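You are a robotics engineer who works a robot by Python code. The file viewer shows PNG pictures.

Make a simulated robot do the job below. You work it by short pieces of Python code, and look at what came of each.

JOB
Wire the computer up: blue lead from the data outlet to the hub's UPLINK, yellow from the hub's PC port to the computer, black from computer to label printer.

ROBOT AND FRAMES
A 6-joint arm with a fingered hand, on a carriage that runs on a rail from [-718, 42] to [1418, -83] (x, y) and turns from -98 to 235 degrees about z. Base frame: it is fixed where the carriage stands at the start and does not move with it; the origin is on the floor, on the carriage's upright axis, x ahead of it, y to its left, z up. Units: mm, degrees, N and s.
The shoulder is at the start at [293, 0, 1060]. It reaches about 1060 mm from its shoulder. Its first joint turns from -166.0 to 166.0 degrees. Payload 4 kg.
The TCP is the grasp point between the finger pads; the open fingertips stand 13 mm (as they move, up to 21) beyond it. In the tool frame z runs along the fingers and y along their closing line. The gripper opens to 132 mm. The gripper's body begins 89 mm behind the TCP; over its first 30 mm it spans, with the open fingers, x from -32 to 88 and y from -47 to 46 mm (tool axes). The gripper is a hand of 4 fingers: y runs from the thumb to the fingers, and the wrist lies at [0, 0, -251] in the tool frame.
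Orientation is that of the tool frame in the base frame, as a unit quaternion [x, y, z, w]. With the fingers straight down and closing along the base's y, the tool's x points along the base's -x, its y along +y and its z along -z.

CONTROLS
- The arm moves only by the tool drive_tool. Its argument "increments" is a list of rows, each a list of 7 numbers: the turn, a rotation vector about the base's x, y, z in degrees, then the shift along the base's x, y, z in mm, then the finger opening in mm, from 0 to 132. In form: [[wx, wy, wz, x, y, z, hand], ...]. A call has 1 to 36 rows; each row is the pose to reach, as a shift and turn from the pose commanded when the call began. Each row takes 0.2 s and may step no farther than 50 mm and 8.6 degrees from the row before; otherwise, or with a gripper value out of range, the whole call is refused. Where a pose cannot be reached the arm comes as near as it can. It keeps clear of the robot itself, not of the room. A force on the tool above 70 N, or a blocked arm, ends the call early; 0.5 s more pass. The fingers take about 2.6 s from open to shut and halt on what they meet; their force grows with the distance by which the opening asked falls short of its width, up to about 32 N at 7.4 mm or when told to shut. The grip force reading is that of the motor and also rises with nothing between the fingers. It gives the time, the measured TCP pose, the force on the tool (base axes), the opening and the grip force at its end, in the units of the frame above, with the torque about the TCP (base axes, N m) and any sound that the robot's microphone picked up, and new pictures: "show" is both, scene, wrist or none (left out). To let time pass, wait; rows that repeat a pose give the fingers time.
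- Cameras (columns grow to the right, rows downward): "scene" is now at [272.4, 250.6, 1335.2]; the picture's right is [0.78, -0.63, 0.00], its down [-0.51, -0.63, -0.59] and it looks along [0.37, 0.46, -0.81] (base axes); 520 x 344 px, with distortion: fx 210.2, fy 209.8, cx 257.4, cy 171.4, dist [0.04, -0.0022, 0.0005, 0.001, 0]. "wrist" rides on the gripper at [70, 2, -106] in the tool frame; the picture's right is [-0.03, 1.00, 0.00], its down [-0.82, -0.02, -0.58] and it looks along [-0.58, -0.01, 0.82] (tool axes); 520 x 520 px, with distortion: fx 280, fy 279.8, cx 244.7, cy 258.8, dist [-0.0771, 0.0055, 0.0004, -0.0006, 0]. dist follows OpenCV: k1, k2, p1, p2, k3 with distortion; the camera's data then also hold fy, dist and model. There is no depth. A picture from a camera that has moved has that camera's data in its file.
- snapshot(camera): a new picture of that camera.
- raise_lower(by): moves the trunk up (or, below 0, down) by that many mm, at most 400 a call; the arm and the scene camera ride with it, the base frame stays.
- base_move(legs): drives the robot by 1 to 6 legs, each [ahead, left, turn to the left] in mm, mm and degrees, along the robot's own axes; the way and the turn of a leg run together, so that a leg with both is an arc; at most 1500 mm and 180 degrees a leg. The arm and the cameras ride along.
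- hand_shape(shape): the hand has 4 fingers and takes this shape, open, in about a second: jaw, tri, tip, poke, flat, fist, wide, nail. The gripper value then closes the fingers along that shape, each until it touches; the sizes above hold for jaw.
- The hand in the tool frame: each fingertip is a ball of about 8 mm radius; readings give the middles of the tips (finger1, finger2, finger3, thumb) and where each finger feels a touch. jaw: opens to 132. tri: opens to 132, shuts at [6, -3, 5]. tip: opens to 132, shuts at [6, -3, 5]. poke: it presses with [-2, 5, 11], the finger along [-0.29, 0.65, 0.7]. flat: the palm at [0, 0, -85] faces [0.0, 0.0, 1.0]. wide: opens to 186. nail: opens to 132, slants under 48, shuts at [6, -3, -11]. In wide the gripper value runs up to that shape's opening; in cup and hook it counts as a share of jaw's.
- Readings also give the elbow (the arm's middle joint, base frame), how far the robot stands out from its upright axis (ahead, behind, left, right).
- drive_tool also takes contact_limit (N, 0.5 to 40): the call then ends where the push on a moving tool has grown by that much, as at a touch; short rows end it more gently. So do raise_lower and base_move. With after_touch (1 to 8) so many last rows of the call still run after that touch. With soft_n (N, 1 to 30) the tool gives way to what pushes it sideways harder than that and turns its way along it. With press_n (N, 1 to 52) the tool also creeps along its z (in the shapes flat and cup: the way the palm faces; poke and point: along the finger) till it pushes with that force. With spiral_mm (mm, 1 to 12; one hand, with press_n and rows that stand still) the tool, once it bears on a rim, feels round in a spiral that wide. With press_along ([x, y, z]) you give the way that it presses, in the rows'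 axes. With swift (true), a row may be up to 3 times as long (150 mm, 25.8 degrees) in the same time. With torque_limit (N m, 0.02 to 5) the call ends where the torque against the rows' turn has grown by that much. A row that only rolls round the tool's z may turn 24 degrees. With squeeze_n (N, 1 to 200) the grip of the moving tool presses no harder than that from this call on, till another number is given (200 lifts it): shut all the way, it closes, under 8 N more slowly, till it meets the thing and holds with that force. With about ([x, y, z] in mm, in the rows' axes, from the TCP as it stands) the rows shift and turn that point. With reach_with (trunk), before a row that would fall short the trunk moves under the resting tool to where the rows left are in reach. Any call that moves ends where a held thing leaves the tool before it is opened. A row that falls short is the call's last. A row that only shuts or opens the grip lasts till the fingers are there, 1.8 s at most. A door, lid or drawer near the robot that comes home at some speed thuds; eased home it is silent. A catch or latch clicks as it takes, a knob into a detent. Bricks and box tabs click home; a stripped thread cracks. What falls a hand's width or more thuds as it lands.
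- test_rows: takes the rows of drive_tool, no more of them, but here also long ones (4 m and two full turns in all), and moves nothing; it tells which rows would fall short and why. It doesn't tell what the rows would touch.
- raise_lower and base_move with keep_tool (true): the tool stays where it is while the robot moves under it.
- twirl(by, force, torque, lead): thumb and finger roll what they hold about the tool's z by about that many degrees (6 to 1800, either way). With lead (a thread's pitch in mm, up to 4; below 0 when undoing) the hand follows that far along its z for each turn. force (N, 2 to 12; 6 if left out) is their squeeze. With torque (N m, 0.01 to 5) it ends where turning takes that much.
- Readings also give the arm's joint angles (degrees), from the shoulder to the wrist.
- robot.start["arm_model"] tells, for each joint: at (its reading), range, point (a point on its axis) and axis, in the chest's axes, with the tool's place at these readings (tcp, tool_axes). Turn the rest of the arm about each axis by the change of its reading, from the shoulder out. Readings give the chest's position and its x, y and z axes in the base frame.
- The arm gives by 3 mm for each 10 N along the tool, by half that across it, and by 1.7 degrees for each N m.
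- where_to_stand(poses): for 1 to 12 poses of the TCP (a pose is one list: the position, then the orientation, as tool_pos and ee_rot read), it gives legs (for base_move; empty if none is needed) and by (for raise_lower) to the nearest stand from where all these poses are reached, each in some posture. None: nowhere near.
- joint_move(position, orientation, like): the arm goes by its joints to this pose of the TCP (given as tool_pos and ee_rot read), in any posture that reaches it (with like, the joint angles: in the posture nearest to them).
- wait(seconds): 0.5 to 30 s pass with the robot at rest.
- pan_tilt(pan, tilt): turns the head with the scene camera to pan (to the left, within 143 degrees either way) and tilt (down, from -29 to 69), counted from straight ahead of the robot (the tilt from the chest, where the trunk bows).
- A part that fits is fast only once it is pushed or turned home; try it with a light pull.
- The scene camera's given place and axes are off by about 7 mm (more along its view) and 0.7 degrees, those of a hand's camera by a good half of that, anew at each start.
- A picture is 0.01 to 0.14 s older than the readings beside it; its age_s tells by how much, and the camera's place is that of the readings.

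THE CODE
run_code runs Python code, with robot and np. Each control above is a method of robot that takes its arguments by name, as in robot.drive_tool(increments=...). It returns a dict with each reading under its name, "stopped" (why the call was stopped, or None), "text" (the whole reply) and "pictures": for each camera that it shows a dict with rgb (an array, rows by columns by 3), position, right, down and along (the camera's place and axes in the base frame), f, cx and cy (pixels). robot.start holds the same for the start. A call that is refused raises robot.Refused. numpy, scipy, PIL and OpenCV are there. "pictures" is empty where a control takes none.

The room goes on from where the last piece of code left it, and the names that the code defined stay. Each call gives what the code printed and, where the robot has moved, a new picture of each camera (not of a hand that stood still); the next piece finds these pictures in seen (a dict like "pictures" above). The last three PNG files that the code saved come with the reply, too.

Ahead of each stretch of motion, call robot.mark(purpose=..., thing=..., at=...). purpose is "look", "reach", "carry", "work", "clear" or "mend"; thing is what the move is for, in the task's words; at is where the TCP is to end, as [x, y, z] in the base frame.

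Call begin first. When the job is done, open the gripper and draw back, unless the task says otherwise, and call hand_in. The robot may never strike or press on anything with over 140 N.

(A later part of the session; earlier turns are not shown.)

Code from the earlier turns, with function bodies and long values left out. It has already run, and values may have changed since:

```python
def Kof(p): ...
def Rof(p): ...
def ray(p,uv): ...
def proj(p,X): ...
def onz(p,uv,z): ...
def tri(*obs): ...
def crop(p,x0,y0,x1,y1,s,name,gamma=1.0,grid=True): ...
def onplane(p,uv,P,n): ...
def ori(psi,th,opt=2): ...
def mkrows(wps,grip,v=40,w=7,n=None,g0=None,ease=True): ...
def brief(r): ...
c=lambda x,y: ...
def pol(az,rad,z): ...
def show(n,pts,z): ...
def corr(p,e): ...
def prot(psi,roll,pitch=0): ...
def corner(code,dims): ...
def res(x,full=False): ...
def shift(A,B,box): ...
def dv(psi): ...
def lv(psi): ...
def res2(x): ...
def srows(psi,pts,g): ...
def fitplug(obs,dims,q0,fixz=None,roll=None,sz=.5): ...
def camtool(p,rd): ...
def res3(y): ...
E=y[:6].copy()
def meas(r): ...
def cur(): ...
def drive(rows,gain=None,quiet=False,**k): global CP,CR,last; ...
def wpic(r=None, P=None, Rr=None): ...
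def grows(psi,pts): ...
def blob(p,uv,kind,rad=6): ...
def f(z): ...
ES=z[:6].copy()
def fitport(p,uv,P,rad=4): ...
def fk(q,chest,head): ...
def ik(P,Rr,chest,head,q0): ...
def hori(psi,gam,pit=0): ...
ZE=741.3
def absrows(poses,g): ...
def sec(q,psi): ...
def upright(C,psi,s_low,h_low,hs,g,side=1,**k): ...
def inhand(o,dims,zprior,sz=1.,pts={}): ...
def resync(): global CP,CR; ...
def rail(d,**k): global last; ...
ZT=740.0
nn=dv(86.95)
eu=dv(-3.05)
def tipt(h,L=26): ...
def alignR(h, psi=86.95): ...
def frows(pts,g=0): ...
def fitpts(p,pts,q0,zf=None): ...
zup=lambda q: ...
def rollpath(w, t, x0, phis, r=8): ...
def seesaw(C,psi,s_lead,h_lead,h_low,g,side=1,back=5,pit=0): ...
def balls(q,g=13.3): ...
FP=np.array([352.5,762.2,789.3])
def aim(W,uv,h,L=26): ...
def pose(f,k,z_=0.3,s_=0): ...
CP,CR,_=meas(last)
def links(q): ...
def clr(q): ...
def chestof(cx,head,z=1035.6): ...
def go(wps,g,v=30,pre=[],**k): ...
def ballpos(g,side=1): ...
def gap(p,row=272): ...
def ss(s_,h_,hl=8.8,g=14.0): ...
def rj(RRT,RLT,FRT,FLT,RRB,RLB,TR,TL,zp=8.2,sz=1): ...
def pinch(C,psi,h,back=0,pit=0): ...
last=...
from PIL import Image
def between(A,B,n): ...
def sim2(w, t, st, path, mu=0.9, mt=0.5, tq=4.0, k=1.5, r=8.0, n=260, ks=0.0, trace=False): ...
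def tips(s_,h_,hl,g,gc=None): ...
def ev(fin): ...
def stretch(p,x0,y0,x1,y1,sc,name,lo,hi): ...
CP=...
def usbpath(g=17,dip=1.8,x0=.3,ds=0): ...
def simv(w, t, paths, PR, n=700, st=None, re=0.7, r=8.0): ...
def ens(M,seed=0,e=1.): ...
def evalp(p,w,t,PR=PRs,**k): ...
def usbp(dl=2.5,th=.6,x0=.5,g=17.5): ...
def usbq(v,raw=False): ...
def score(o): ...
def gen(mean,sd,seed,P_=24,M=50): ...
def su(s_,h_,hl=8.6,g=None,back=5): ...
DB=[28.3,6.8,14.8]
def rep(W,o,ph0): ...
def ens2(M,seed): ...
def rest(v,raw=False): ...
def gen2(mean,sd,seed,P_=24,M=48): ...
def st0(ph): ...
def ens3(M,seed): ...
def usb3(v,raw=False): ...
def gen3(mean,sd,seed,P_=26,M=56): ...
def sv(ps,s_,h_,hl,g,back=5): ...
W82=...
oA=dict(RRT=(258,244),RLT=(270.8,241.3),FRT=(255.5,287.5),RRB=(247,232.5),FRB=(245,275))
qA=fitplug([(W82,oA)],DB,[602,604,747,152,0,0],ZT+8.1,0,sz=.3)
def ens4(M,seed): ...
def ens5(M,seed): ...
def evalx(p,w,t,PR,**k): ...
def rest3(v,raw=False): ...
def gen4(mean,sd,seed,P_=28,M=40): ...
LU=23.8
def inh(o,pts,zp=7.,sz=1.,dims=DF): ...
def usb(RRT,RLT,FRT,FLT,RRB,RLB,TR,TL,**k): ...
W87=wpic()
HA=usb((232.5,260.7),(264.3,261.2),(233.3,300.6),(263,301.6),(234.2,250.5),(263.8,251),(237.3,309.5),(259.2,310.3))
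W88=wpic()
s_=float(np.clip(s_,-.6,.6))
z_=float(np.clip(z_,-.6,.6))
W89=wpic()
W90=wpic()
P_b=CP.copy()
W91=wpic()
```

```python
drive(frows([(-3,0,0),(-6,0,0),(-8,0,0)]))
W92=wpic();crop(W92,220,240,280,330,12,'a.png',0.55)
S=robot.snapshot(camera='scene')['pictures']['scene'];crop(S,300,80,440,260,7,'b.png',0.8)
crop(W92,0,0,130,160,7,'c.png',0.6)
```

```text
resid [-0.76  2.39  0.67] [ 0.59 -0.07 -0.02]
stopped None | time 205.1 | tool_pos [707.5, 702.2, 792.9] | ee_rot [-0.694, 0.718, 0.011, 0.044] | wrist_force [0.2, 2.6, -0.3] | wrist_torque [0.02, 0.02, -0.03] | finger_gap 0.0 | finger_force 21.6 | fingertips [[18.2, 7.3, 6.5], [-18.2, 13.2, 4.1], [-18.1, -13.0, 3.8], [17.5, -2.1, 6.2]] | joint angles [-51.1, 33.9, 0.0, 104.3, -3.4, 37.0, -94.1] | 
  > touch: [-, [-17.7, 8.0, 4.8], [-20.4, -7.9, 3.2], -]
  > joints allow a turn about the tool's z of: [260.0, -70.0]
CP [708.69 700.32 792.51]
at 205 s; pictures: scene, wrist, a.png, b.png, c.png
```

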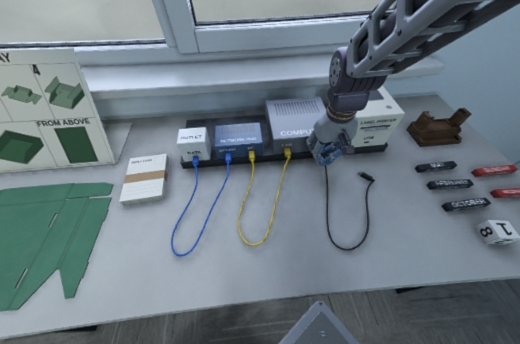

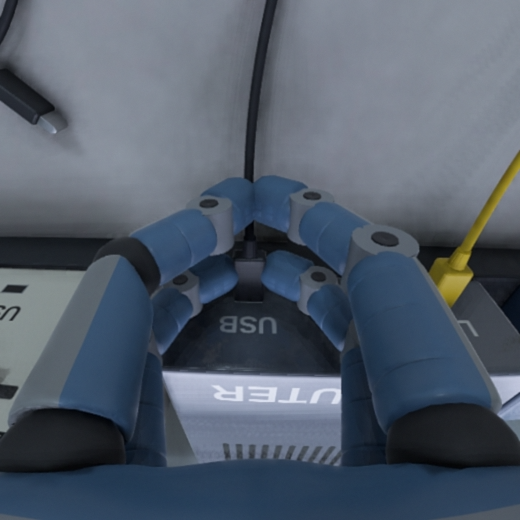

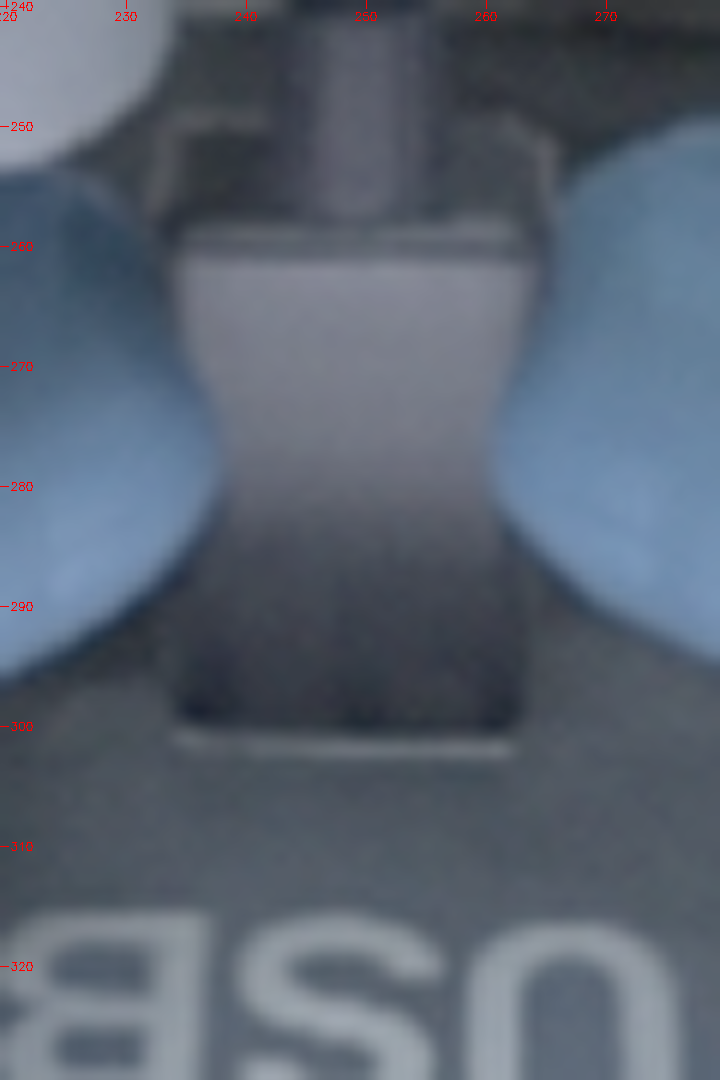

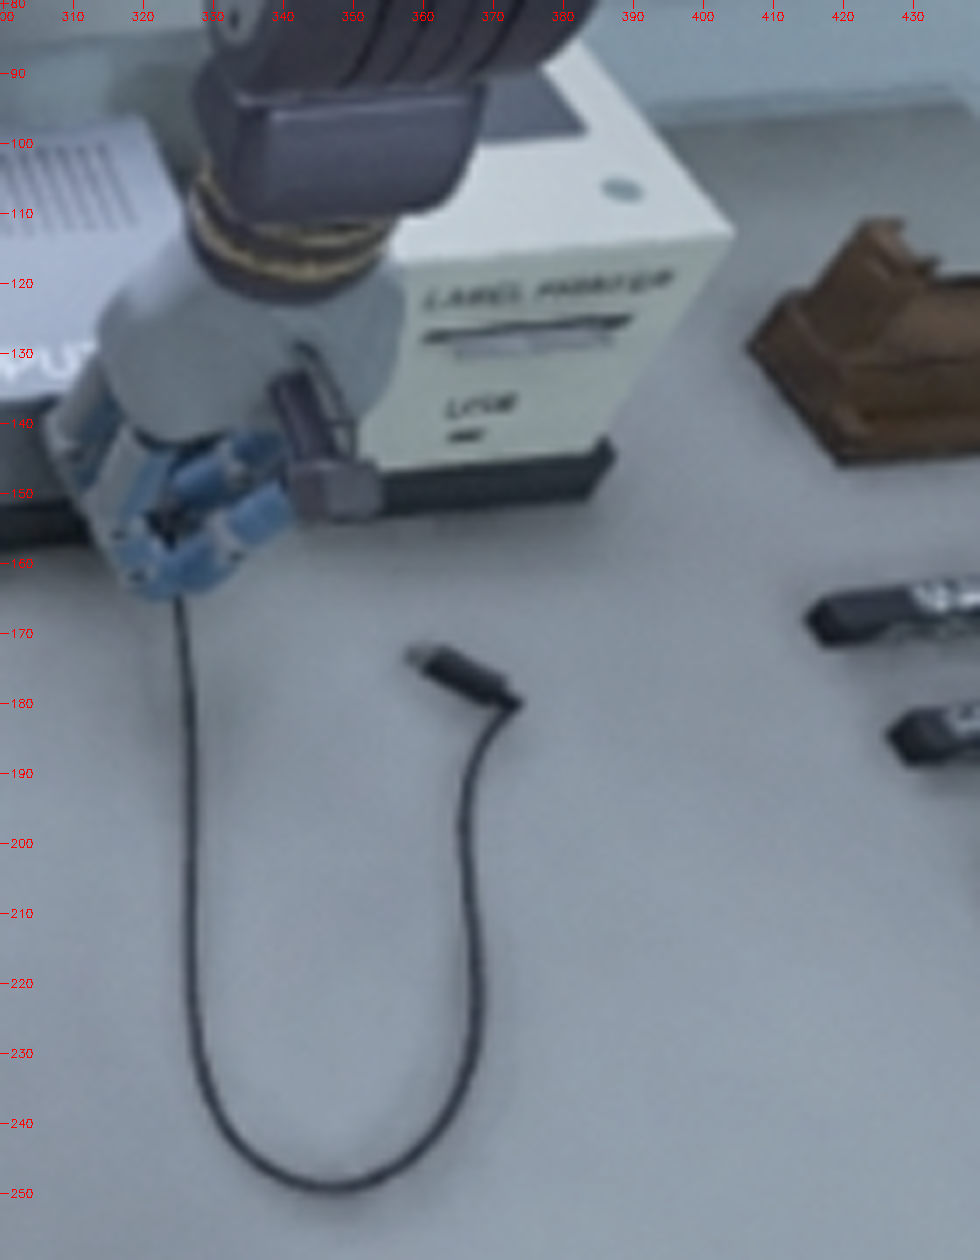

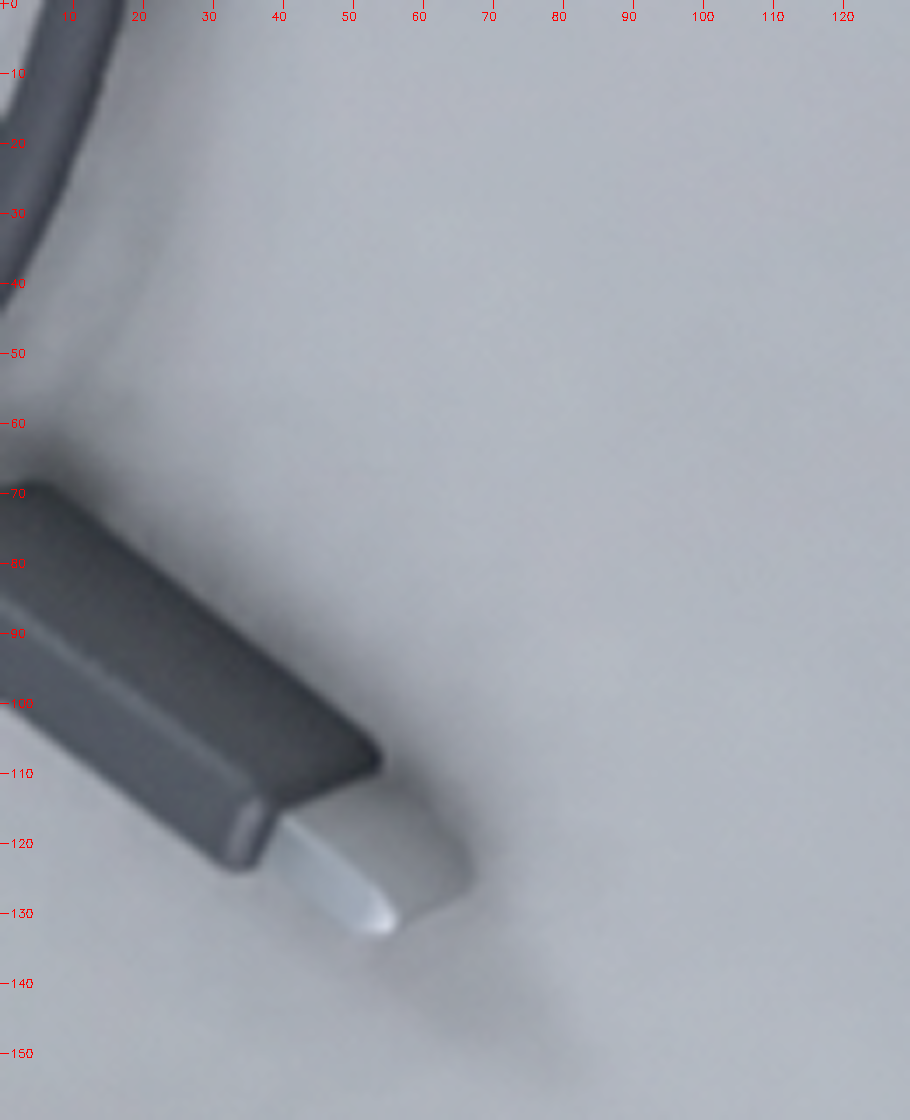

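```python
qB=fitplug([(W92,dict(FLT=(38.5,114),FRT=(33,125),FLB=(55,109),RLB=(6,67.5)))],DB,[815,640,747,135,0,0],ZT+7.8,0)
ch=np.array(last['chest position'])
for (s_,h_,hl,pit) in[(0,21,8.7,-4),(12.5,20.6,8.1,-4),(19.5,12.4,7.7,-2),(26,7.5,7.5,0)]:
    P_,R_=seesaw(qB[:3],qB[3],s_,h_,hl,12.5,-1,6,pit);print(P_,np.round(ik(P_,R_,ch,30.1,[-40,33,0,112,-20,30,-110])))
print(onplane(corr(W87,E),(29.8,311.4),FP,nn),onplane(corr(W92,E),(14,288.5),FP,nn))
crop(W87,0,280,70,480,6,'a.png',0.9)
```

```text
fit [820.3  637.69 747.77 129.87  -2.85   0.18] rms 0.39
[823.25 609.4  761.81] [-44.  30.   0. 127. -74.  18. -74.]
[832.85 617.41 761.29] [-43.  30.   0. 125. -74.  18. -75.]
[838.78 622.1  756.9 ] [ -38.   33.    0.  115.  -14.   26. -139.]
[844.44 626.58 753.8 ] [ -35.   37.    0.  107.    0.   36. -155.]
[851.48 735.61 787.69] [856.61 735.34 783.  ]
at 205 s; pictures: a.png
```

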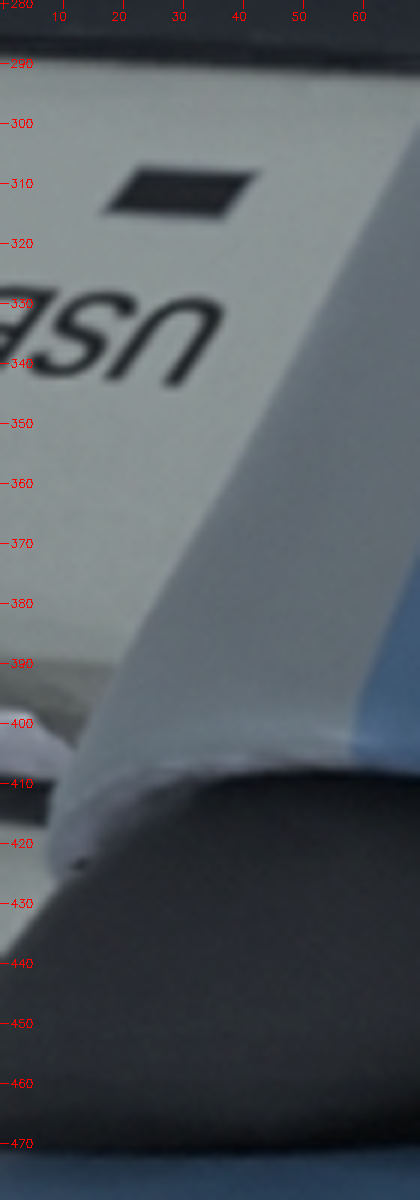

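```python
crop(S,350,110,405,150,22,'a.png',1.0)
im=Image.new('RGB',(1500,900))
for i,W in enumerate([W87,W88,W92]):
    crop(W,0,360,50,450,10,'t.png',0.9);im.paste(Image.open('t.png'),(500*i,0))
im.save('b.png')
S0=robot.start['pictures']['scene'];print(S0['position'],S['position'])
u=proj(corr(S0,ES),np.array([[872,735,843.]]))[0];print(u)
x0,y0=int(u[0])-22,int(u[1])-16;crop(S0,x0,y0,x0+44,y0+40,22,'c.png',1.0)
```

```text
[ 272.4  250.6 1335.2] [ 469.2  345.2 1243.5]
[299.64  93.41]
at 205 s; pictures: t.png, b.png, c.png
```

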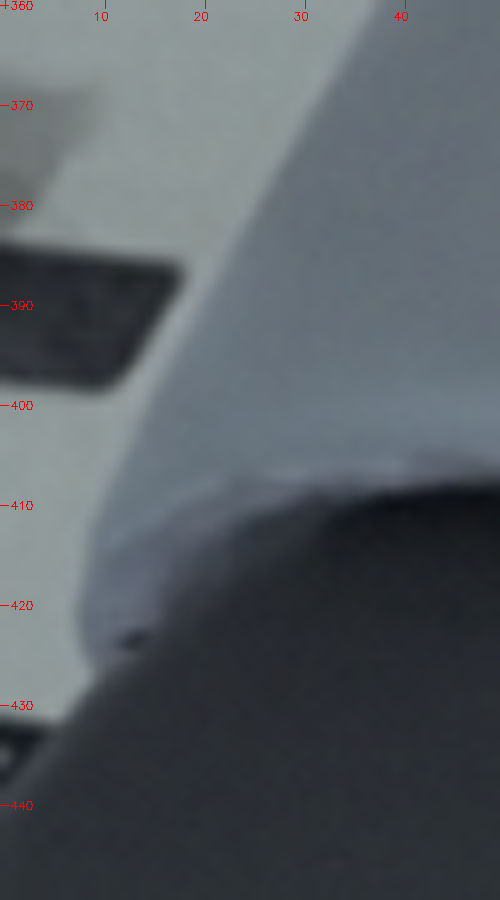

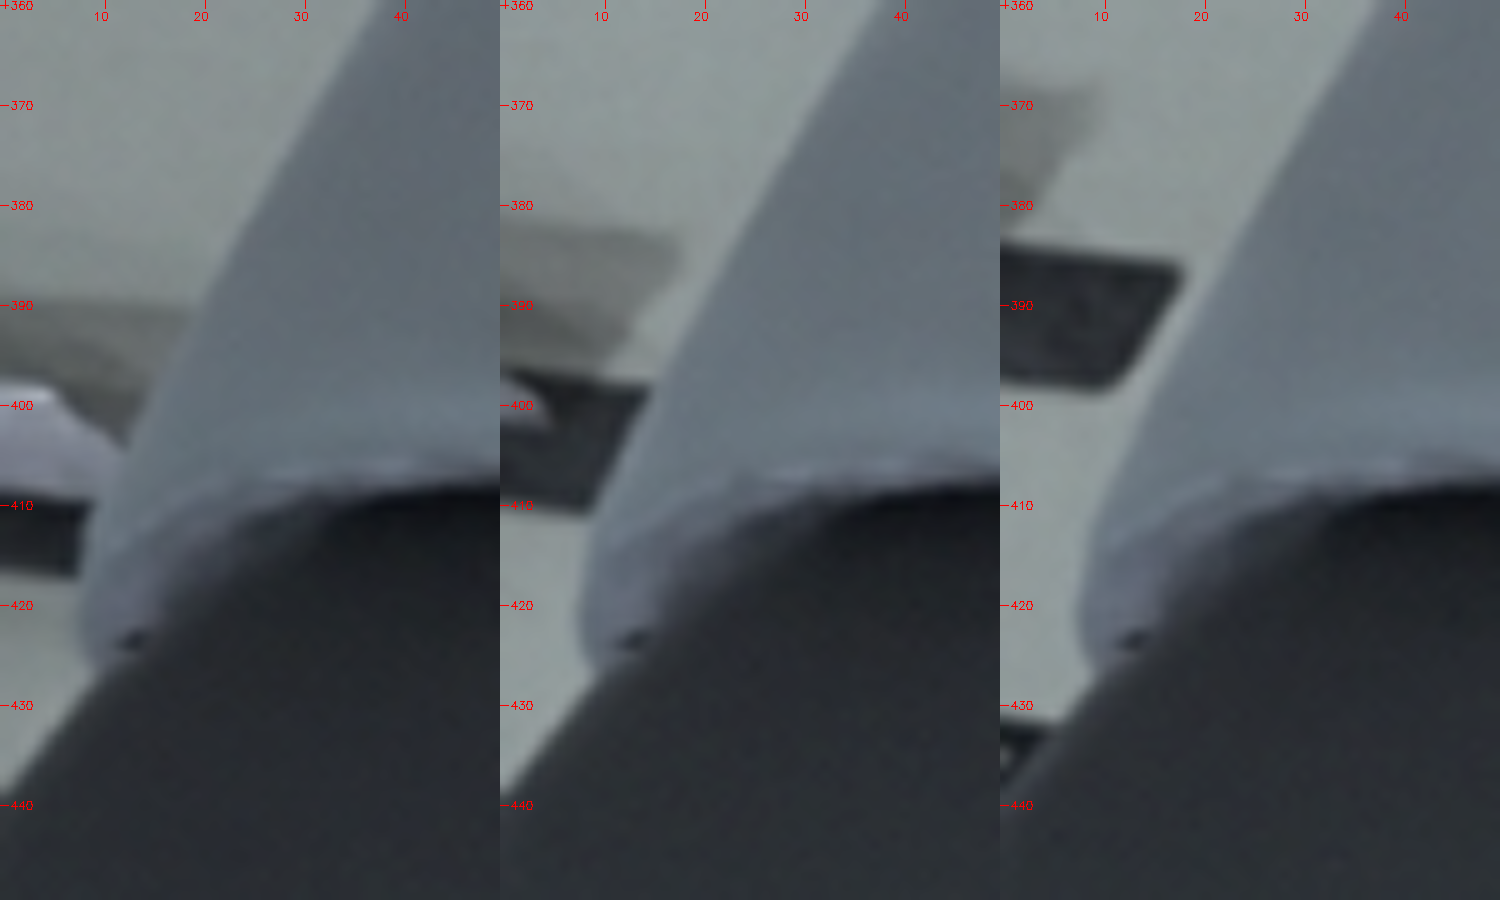

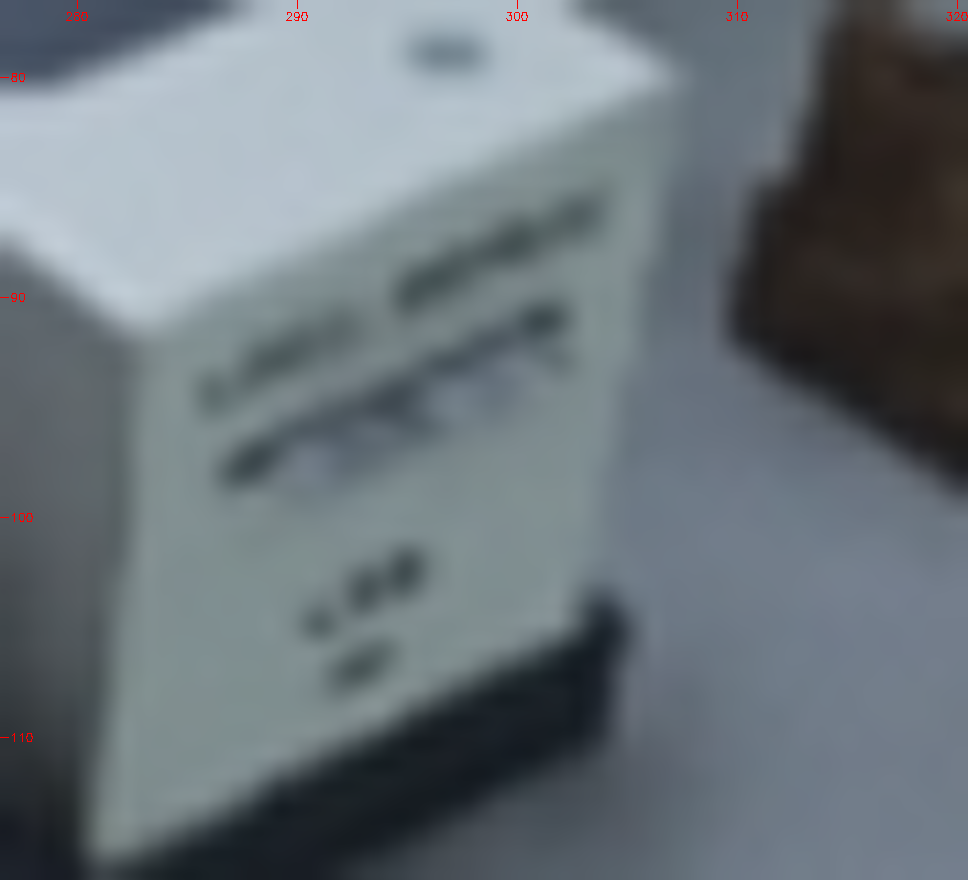

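```python
root=onplane(corr(W88,E),(4.3,402.3),FP,nn);print('root',root,'slot corner',onplane(corr(W92,E),(18.3,386),FP,nn),onplane(corr(W92,E),(11,399),FP,nn))
tp=onplane(corr(W87,E),(4,398),root,eu);print('tip',tp,(tp-FP)@nn)
tp2=onplane(corr(W87,E),(12,404.5),root,eu);print('mid',tp2,(tp2-FP)@nn)
Sc=corr(S,ES)
for uv in[(364.5,131),(387,128.7)]: print(onplane(Sc,uv,FP,nn),onz(Sc,np.array(uv),tp[2]),(onz(Sc,np.array(uv),tp[2])-FP)@nn)
print('top',onplane(Sc,(404,113),FP,nn),'port',onplane(Sc,(366,141.8),FP,nn))
crop(S,350,110,405,150,22,'a.png',1.0);crop(W92,0,180,260,480,4,'b.png',0.7)
```

```text
root [820.24 737.28 847.6 ] slot corner [812.99 737.66 842.06] [812.7  737.68 848.06]
tip [819.59 724.97 846.61] -12.328246755846601
mid [819.94 731.64 846.68] -5.641948202304442
[824.12 737.07 832.66] [812.19 723.69 846.61] -13.994435286681421
[886.27 733.76 833.51] [873.06 721.27 846.61] -13.172038470483619
top [905.47 732.74 884.01] port [846.3  735.89 787.73]
at 205 s; pictures: a.png, b.png
```

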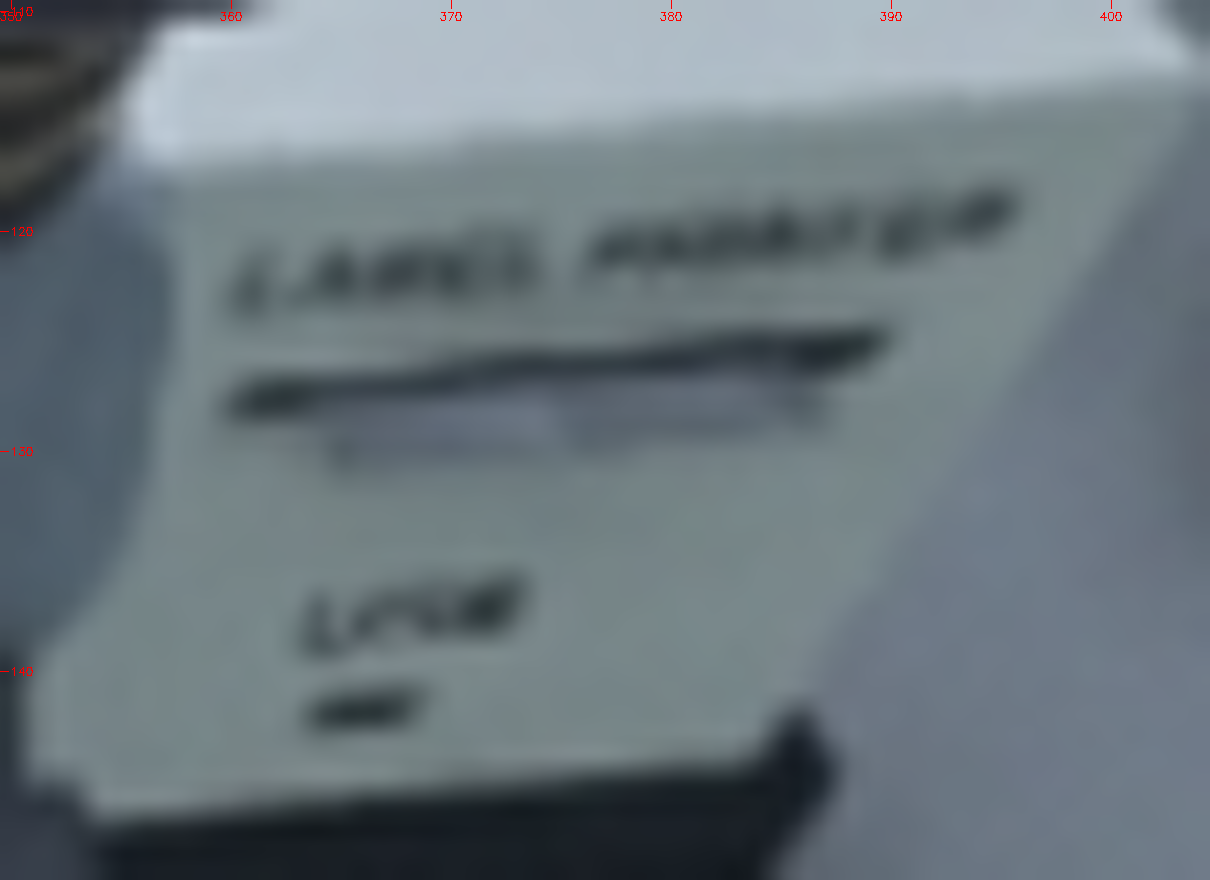

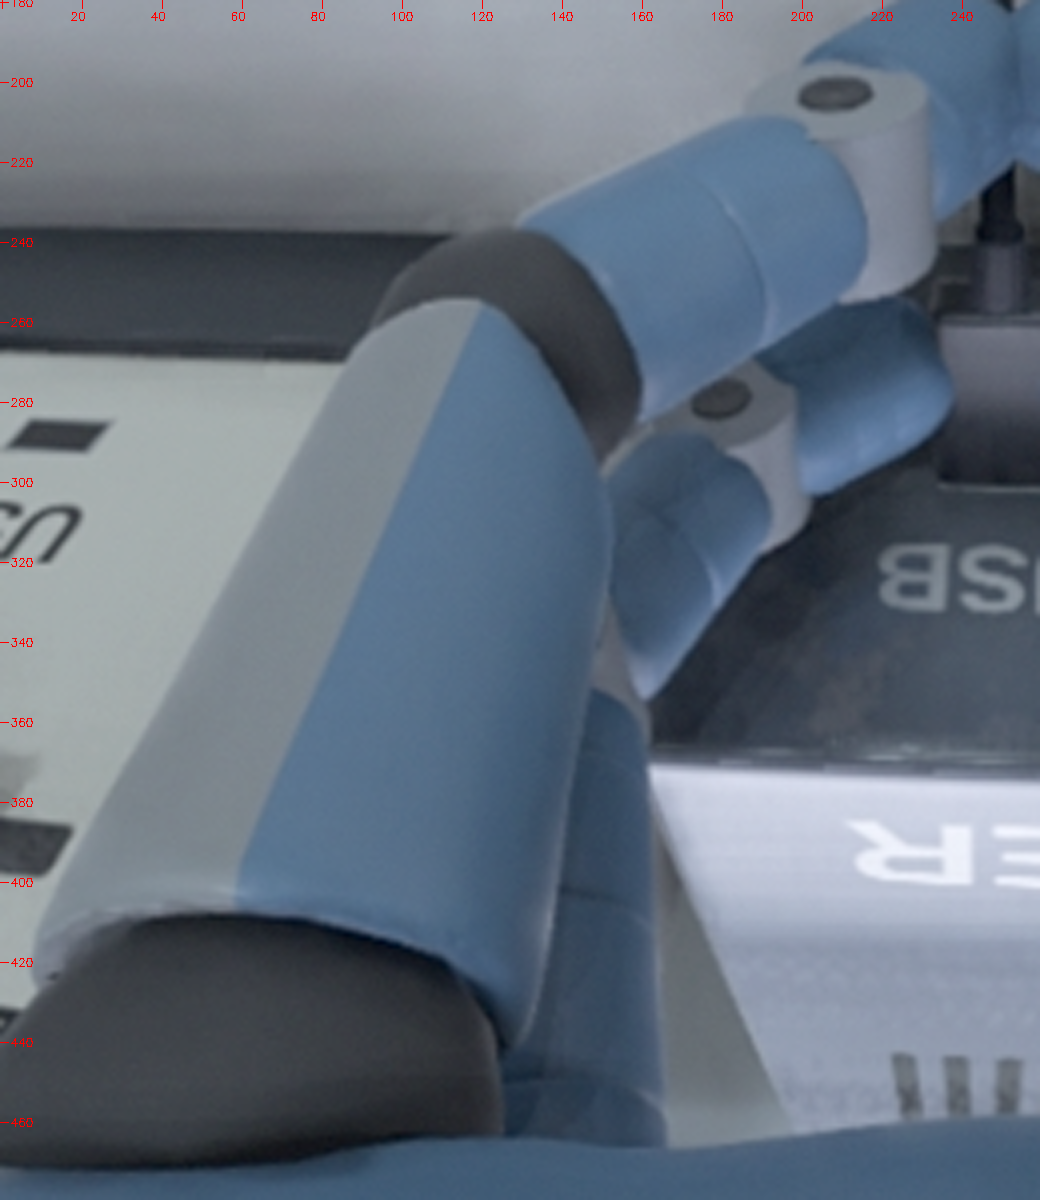

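```python
CA=qB[:3].copy();psi=qB[3];SIDE=-1;G=14.;gg=12.5
def su(s_,h_,hl=8.6,pit=-8,g=None,back=6.5): return seesaw(CA,psi,s_,h_,hl,gg if g is None else g,SIDE,back,pit)
Ph,Rh=su(.5,29,17)
p0=CP.copy()
wps=[(p0+[0,-2,13],CR),(p0+[6,-22,24],hori(92,-2,3)),(np.array([775,635,803.]),hori(114,-15,-3)),(Ph+[-3,0,12],Rh),(Ph,Rh)]
pre=frows([(1,0,0)],23)
t=robot.test_rows(increments=pre+mkrows(wps,23,v=30))['text'];print(t)
if t.startswith('every'):
    robot.mark(purpose='clear',thing='black lead, computer plug',at=[float(v) for v in p0+[6,-22,24]])
    drive(pre,quiet=True,show='none');print(last['finger_gap'],last['wrist_force']);CP=p0+nn
    robot.mark(purpose='reach',thing='black lead, printer plug',at=[float(v) for v in Ph])
    rows=mkrows(wps,23,v=30)
    p1=np.array([r_[3:6] for r_ in rows])
    for r_ in rows:
        if np.linalg.norm(r_[3:5])>45: r_[6]=G
    drive(rows)
    W93=wpic();crop(W93,180,190,320,330,7,'a.png',0.6);print(gap(W93))
```

```text
every row is in reach
fingertips at the last pose, as now bent (base frame): [[831.0, 593.0, 766.0], [805.0, 618.0, 761.0], [823.0, 633.0, 771.0], [837.0, 599.0, 769.0]]
19.7 [0.2, 0.3, 0.1]
resid [0.73 0.55 1.33] [-0.06  0.12 -0.07]
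stopped None | time 209.0 | tool_pos [824.0, 609.9, 772.8] | ee_rot [0.877, -0.427, 0.15, -0.16] | wrist_force [0.2, -0.4, -0.5] | wrist_torque [-0.01, 0.01, 0.0] | finger_gap 13.4 | finger_force 0.1 | fingertips [[18.1, 14.4, 5.2], [-17.6, 15.8, 5.2], [-18.6, -14.8, 5.3], [18.7, -14.8, 5.2]] | joint angles [-45.5, 29.3, 0.0, 124.3, -62.7, 23.2, -84.3] | 
  > joints allow a turn about the tool's z of: [250.0, -90.0]
CP [823.77 609.76 772.03]
[59, 59, 59, 59, 59, 58, 57, 57, 57, 54, 51, 43, 33, 24, 20, 18, 17, 14, 11, 9, 8, 8, 8, 8, 7, 8, 8, 8, 8, 9, 11, 13, 14, 13, 14, 15, 16, 16, 16, 18, 24, 37, 51, 61, 65, 66, 67, 67, 67, 66, 66, 67, 66, 65, 65, 64]
at 209 s; pictures: scene, wrist, a.png
```

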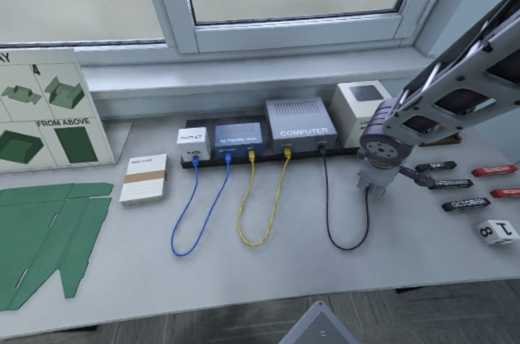

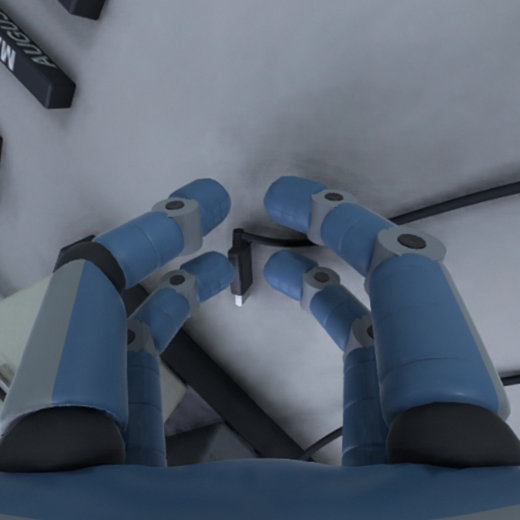

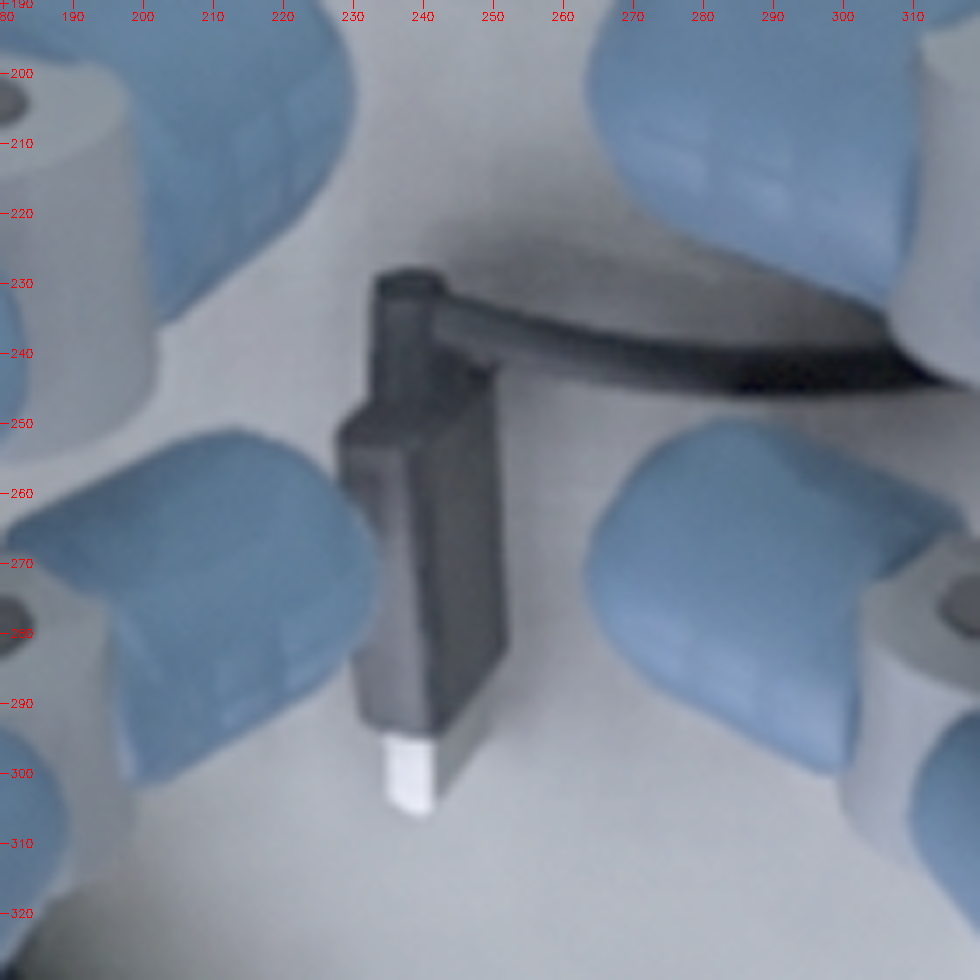

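```python
oB=dict(RRT=(227.5,251),RLT=(239.3,254),FRT=(230.7,293),FLT=(242.2,295.5),RLB=(250.5,241.8),FLB=(252.3,282.3))
qB=fitplug([(W93,oB)],DB,qB,ZT+8.1,0,sz=.3);qB2=fitplug([(W93,oB)],DB,qB)
qB3=fitplug([(W93,oB),(W92,dict(FLT=(38.5,114),FRT=(33,125),FLB=(55,109),RLB=(6,67.5)))],DB,qB)
gg=13.3;balls(qB,gg)
for uv in[(245,235),(265,240.5),(285,242),(305,242)]:
    X=onz(corr(W93,E),np.array(uv,float),745);print(np.round([(X-qB[:3])@lv(qB[3]),(X-qB[:3])@dv(qB[3])],1))
for W,z in[(W82,qA)]: print(fitplug([(W,oA)],DB,z))
```

```text
fit [819.39 641.37 748.03 129.96   0.78  -1.8 ] rms 0.79
fit [819.4  641.74 747.42 129.49   1.53  -3.33] rms 0.48
fit [819.08 638.27 750.71 131.15   0.03  -1.49] rms 2.31
ball s,h,along [27.53 17.79 -9.88]
ball s,h,along [ 0.16 30.08 -9.95]
[  1.9 -19.7]
[ 13.7 -18.2]
[ 24.9 -19.1]
[ 35.3 -20.8]
fit [601.74 605.64 745.55 149.56   0.21  -0.69] rms 0.54
[601.74 605.64 745.55 149.56   0.21  -0.69]
at 209 s; pictures: none, as the robot has not moved
```

```python
CA=qB[:3].copy();psi=qB[3]
def su(s_,h_,hl=8.6,pit=-6,g=None,back=6): return seesaw(CA,psi,s_,h_,hl,gg if g is None else g,SIDE,back,pit)
poses=[su(.2,26.5,14.2,-7),su(.2,23.8,11.5),su(.2,20.9,8.7),su(3.9,21.1,8.7),su(7.6,20.7,8.7),su(10.4,20.7,8.4),su(12.5,20.4,8.1)]
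robot.mark(purpose='work',thing='black lead, printer plug: roll it flat',at=[float(v) for v in poses[-1][0]])
rows=absrows(poses,G);t=robot.test_rows(increments=rows)['text'];print(t[:80])
if t.startswith('every'):
    drive(rows)
    W94=wpic();crop(W94,190,200,310,320,7,'a.png',0.6)
```

```text
every row is in reach
fingertips at the last pose, as now bent (base frame): [[8
resid [-0.52  1.47  1.1 ] [ 0.15  0.32 -0.06]
stopped None | time 210.7 | tool_pos [830.3, 622.8, 763.0] | ee_rot [0.88, -0.424, 0.132, -0.168] | wrist_force [0.3, 0.0, 0.4] | wrist_torque [0.01, 0.03, 0.01] | finger_gap 13.5 | finger_force 0.1 | fingertips [[18.1, 14.4, 5.2], [-17.6, 15.8, 5.2], [-18.6, -14.8, 5.3], [18.7, -14.8, 5.2]] | joint angles [-44.0, 31.1, 0.0, 122.8, -64.3, 20.4, -84.2] | 
  > touch: [-, -, [-19.3, -8.6, 7.5], -]
  > joints allow a turn about the tool's z of: [250.0, -90.0]
CP [831.22 621.25 762.08]
at 211 s; pictures: scene, wrist, a.png
```

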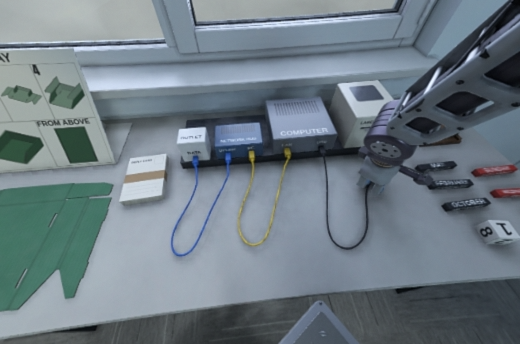

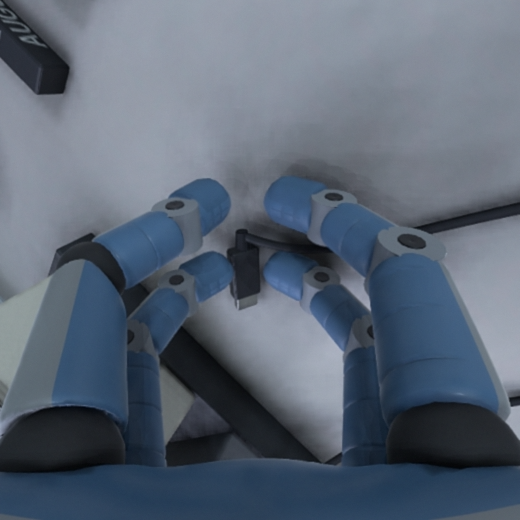

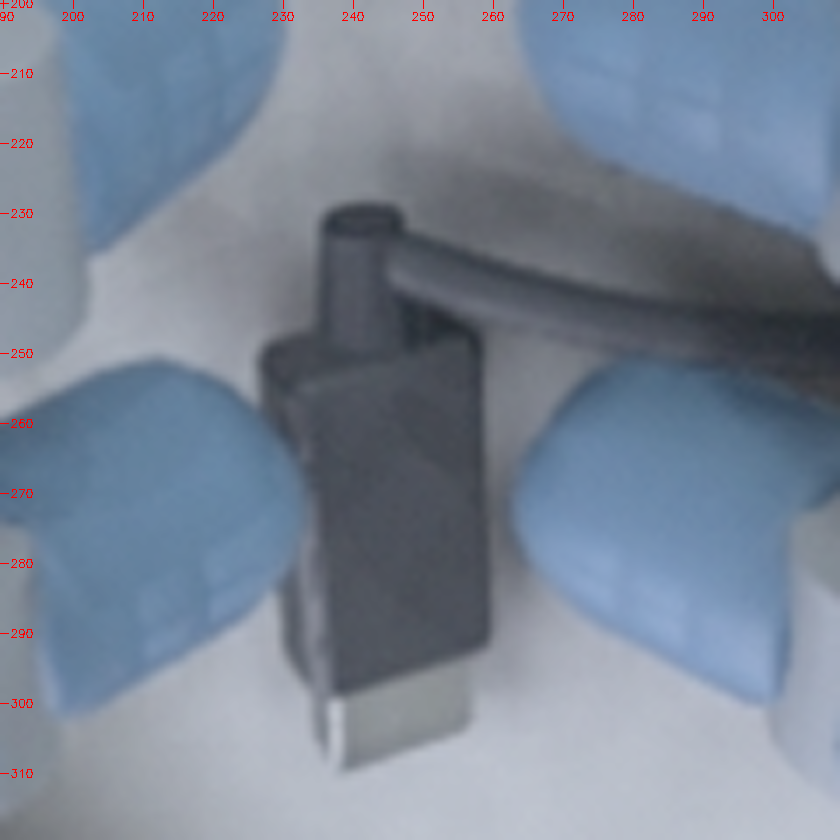

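```python
def rep2(W,o,ph0):
    q_=fitplug([(W,o)],DB,[*(CA[:2]+5*SIDE*lv(psi)[:2]),747,psi,-SIDE*ph0,0])
    ph=np.radians(q_[4]);zc=ZT+.5+DB[1]/2*abs(np.sin(ph))+DB[2]/2*abs(np.cos(ph))
    q2_=fitplug([(W,o)],DB,q_,zc,None)
    for v in(q_,q2_): print('  s,along,z,yaw,roll,pitch',np.round([SIDE*(v[:3]-CA)@lv(psi),(v[:3]-CA)@dv(psi),v[2]-ZT,v[3]-psi,-SIDE*v[4],v[5]],1))
    for i in(2,1):
        b_=CP+CR.apply(last['fingertips'][i]);print('  tip s,along,h',np.round([SIDE*(b_-CA)@lv(psi),(b_-CA)@dv(psi),b_[2]-ZE],1))
    return q2_
qq=rep2(W94,dict(RRT=(226,250),RLT=(232.5,256.3),FRT=(230,293),FLT=(235.7,299.8),RLB=(258.7,248),FLB=(260,291.5)),35)
print(last['text'])
```

```text
fit [823.94 644.45 750.08 129.12  38.67  -4.24] rms 0.39
fit [823.76 646.07 748.28 130.18  38.43  -1.71] rms 0.77
  s,along,z,yaw,roll,pitch [ 5.5 -0.6 10.1 -0.8 38.7 -4.2]
  s,along,z,yaw,roll,pitch [ 6.4  0.8  8.3  0.2 38.4 -1.7]
  tip s,along,h [12.6 -5.1 20.3]
  tip s,along,h [-15.4  -6.    7.9]
time: 210.7
tool_pos: [830.3, 622.8, 763.0]
ee_rot: [0.88, -0.424, 0.132, -0.168]
wrist_force: [0.3, 0.0, 0.4]
wrist_torque: [0.01, 0.03, 0.01]
finger_gap: 13.5
finger_force: 0.1
shape: tip
fingertips: [[18.1, 14.4, 5.2], [-17.6, 15.8, 5.2], [-18.6, -14.8, 5.3], [18.7, -14.8, 5.2]]
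touch: [-, -, [-19.3, -8.6, 7.5], -]
joint angles: [-44.0, 31.1, 0.0, 122.8, -64.3, 20.4, -84.2]
elbow: [683.3, 384.2, 1308.6]
joints allow a turn about the tool's z of: [250.0, -90.0]
trunk travel left (down, up): [-282.0, 346.0]
robot x, y, heading: [336.2, -18.1, 30.1]
stands out: [1122.0, 1120.0, 858.0, 902.0]
chest position: [613.4, 139.5, 967.9]
chest axes: [[0.8636, 0.5042, 0.0], [-0.5042, 0.8636, 0.0], [0.0, 0.0, 1.0]]
head pan, tilt: [50.8, 53.8]
at 211 s; pictures: none, as the robot has not moved
```

```python
dz=-1.0
poses=[su(13.2,20.0+dz,8.1+dz,-6),su(15.3,18.4+dz,7.8+dz,-5.5),su(17.6,15.3+dz,7.8+dz,-5),su(19.5,12.4+dz,7.9+dz,-4)]
rows=absrows(poses,G);t=robot.test_rows(increments=rows)['text'];print(t[:80])
if t.startswith('every'):
    drive(rows)
    W95=wpic();crop(W95,190,200,310,320,7,'a.png',0.6)
```

```text
every row is in reach
fingertips at the last pose, as now bent (base frame): [[8
resid [-0.7   1.42  1.38] [ 0.02 -0.1   0.09]
stopped None | time 212.0 | tool_pos [836.5, 627.5, 756.8] | ee_rot [0.902, -0.423, 0.064, -0.054] | wrist_force [0.5, -0.4, 0.9] | wrist_torque [0.03, 0.03, -0.02] | finger_gap 13.5 | finger_force 0.0 | fingertips [[18.1, 14.4, 5.2], [-17.6, 15.8, 5.2], [-18.6, -14.8, 5.3], [18.7, -14.8, 5.2]] | joint angles [-38.7, 34.0, 0.0, 112.5, -16.2, 28.8, -136.9] | 
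  > touch: [-, [-22.7, 11.8, 11.7], [-17.9, -7.4, 5.3], -]
  > joints allow a turn about the tool's z of: [310.0, -30.0]
CP [837.24 626.02 756.97]
at 212 s; pictures: scene, wrist, a.png
```

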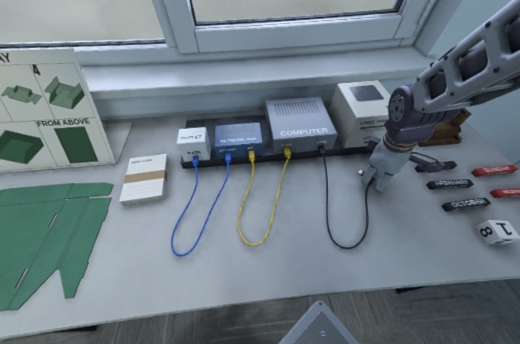

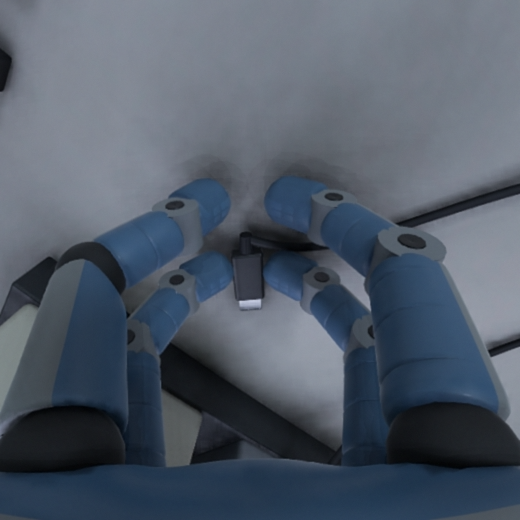

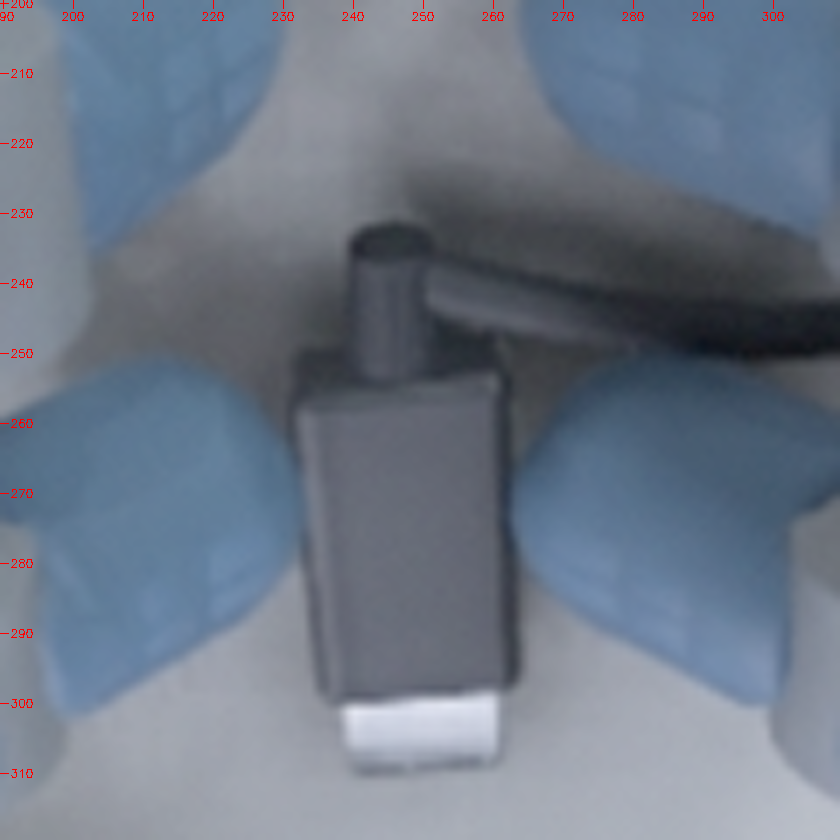

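```python
qq=rep2(W95,dict(RRT=(231.7,250),RLT=(231.8,257.8),FLT=(235,300),RLB=(262.3,255.3),FLB=(263.5,298),RRB=(260.5,247.5)),75)
print(last['text'])
```

```text
fit [824.78 645.94 745.87 130.65  77.81  -4.58] rms 0.43
fit [824.44 646.54 745.16 130.99  77.52  -1.74] rms 0.84
  s,along,z,yaw,roll,pitch [ 7.1  0.   5.9  0.7 77.8 -4.6]
  s,along,z,yaw,roll,pitch [ 7.2  0.7  5.2  1.  77.5 -1.7]
  tip s,along,h [19.4 -5.  11.4]
  tip s,along,h [-10.8  -6.    6.9]
time: 212.0
tool_pos: [836.5, 627.5, 756.8]
ee_rot: [0.902, -0.423, 0.064, -0.054]
wrist_force: [0.5, -0.4, 0.9]
wrist_torque: [0.03, 0.03, -0.02]
finger_gap: 13.5
finger_force: 0.0
shape: tip
fingertips: [[18.1, 14.4, 5.2], [-17.6, 15.8, 5.2], [-18.6, -14.8, 5.3], [18.7, -14.8, 5.2]]
touch: [-, [-22.7, 11.8, 11.7], [-17.9, -7.4, 5.3], -]
joint angles: [-38.7, 34.0, 0.0, 112.5, -16.2, 28.8, -136.9]
elbow: [710.4, 395.1, 1296.5]
joints allow a turn about the tool's z of: [310.0, -30.0]
trunk travel left (down, up): [-282.0, 346.0]
robot x, y, heading: [336.2, -18.1, 30.1]
stands out: [1122.0, 1120.0, 858.0, 902.0]
chest position: [613.4, 139.4, 968.0]
chest axes: [[0.8636, 0.5042, 0.0], [-0.5042, 0.8636, 0.0], [0.0, 0.0, 1.0]]
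head pan, tilt: [50.8, 53.8]
at 212 s; pictures: none, as the robot has not moved
```

```python
poses=[su(20.5,9.4,6.9,-2.7),su(21.8,7.5,6.8,-1.3),su(23.2,6.7,6.7,0)]
drive(absrows(poses,G))
W96=wpic();crop(W96,215,225,280,320,11,'a.png',0.55)
```

```text
resid [-0.22  1.56  1.35] [0.51 0.27 0.24]
stopped None | time 213.1 | tool_pos [840.3, 630.5, 753.4] | ee_rot [0.907, -0.421, -0.004, -0.003] | wrist_force [-1.5, -1.0, 5.1] | wrist_torque [-0.02, 0.09, 0.05] | finger_gap 13.4 | finger_force 0.1 | fingertips [[18.1, 14.4, 5.2], [-16.8, 16.2, 5.9], [-18.6, -14.8, 5.3], [18.7, -14.8, 5.2]] | joint angles [-34.7, 36.5, 0.0, 107.2, 0.7, 36.1, -155.9] | 
  > touch: [-, [-16.2, 14.2, 13.2], -, -]
  > joints allow a turn about the tool's z of: [320.0, -10.0]
CP [841.04 628.63 753.34]
at 213 s; pictures: scene, wrist, a.png
```

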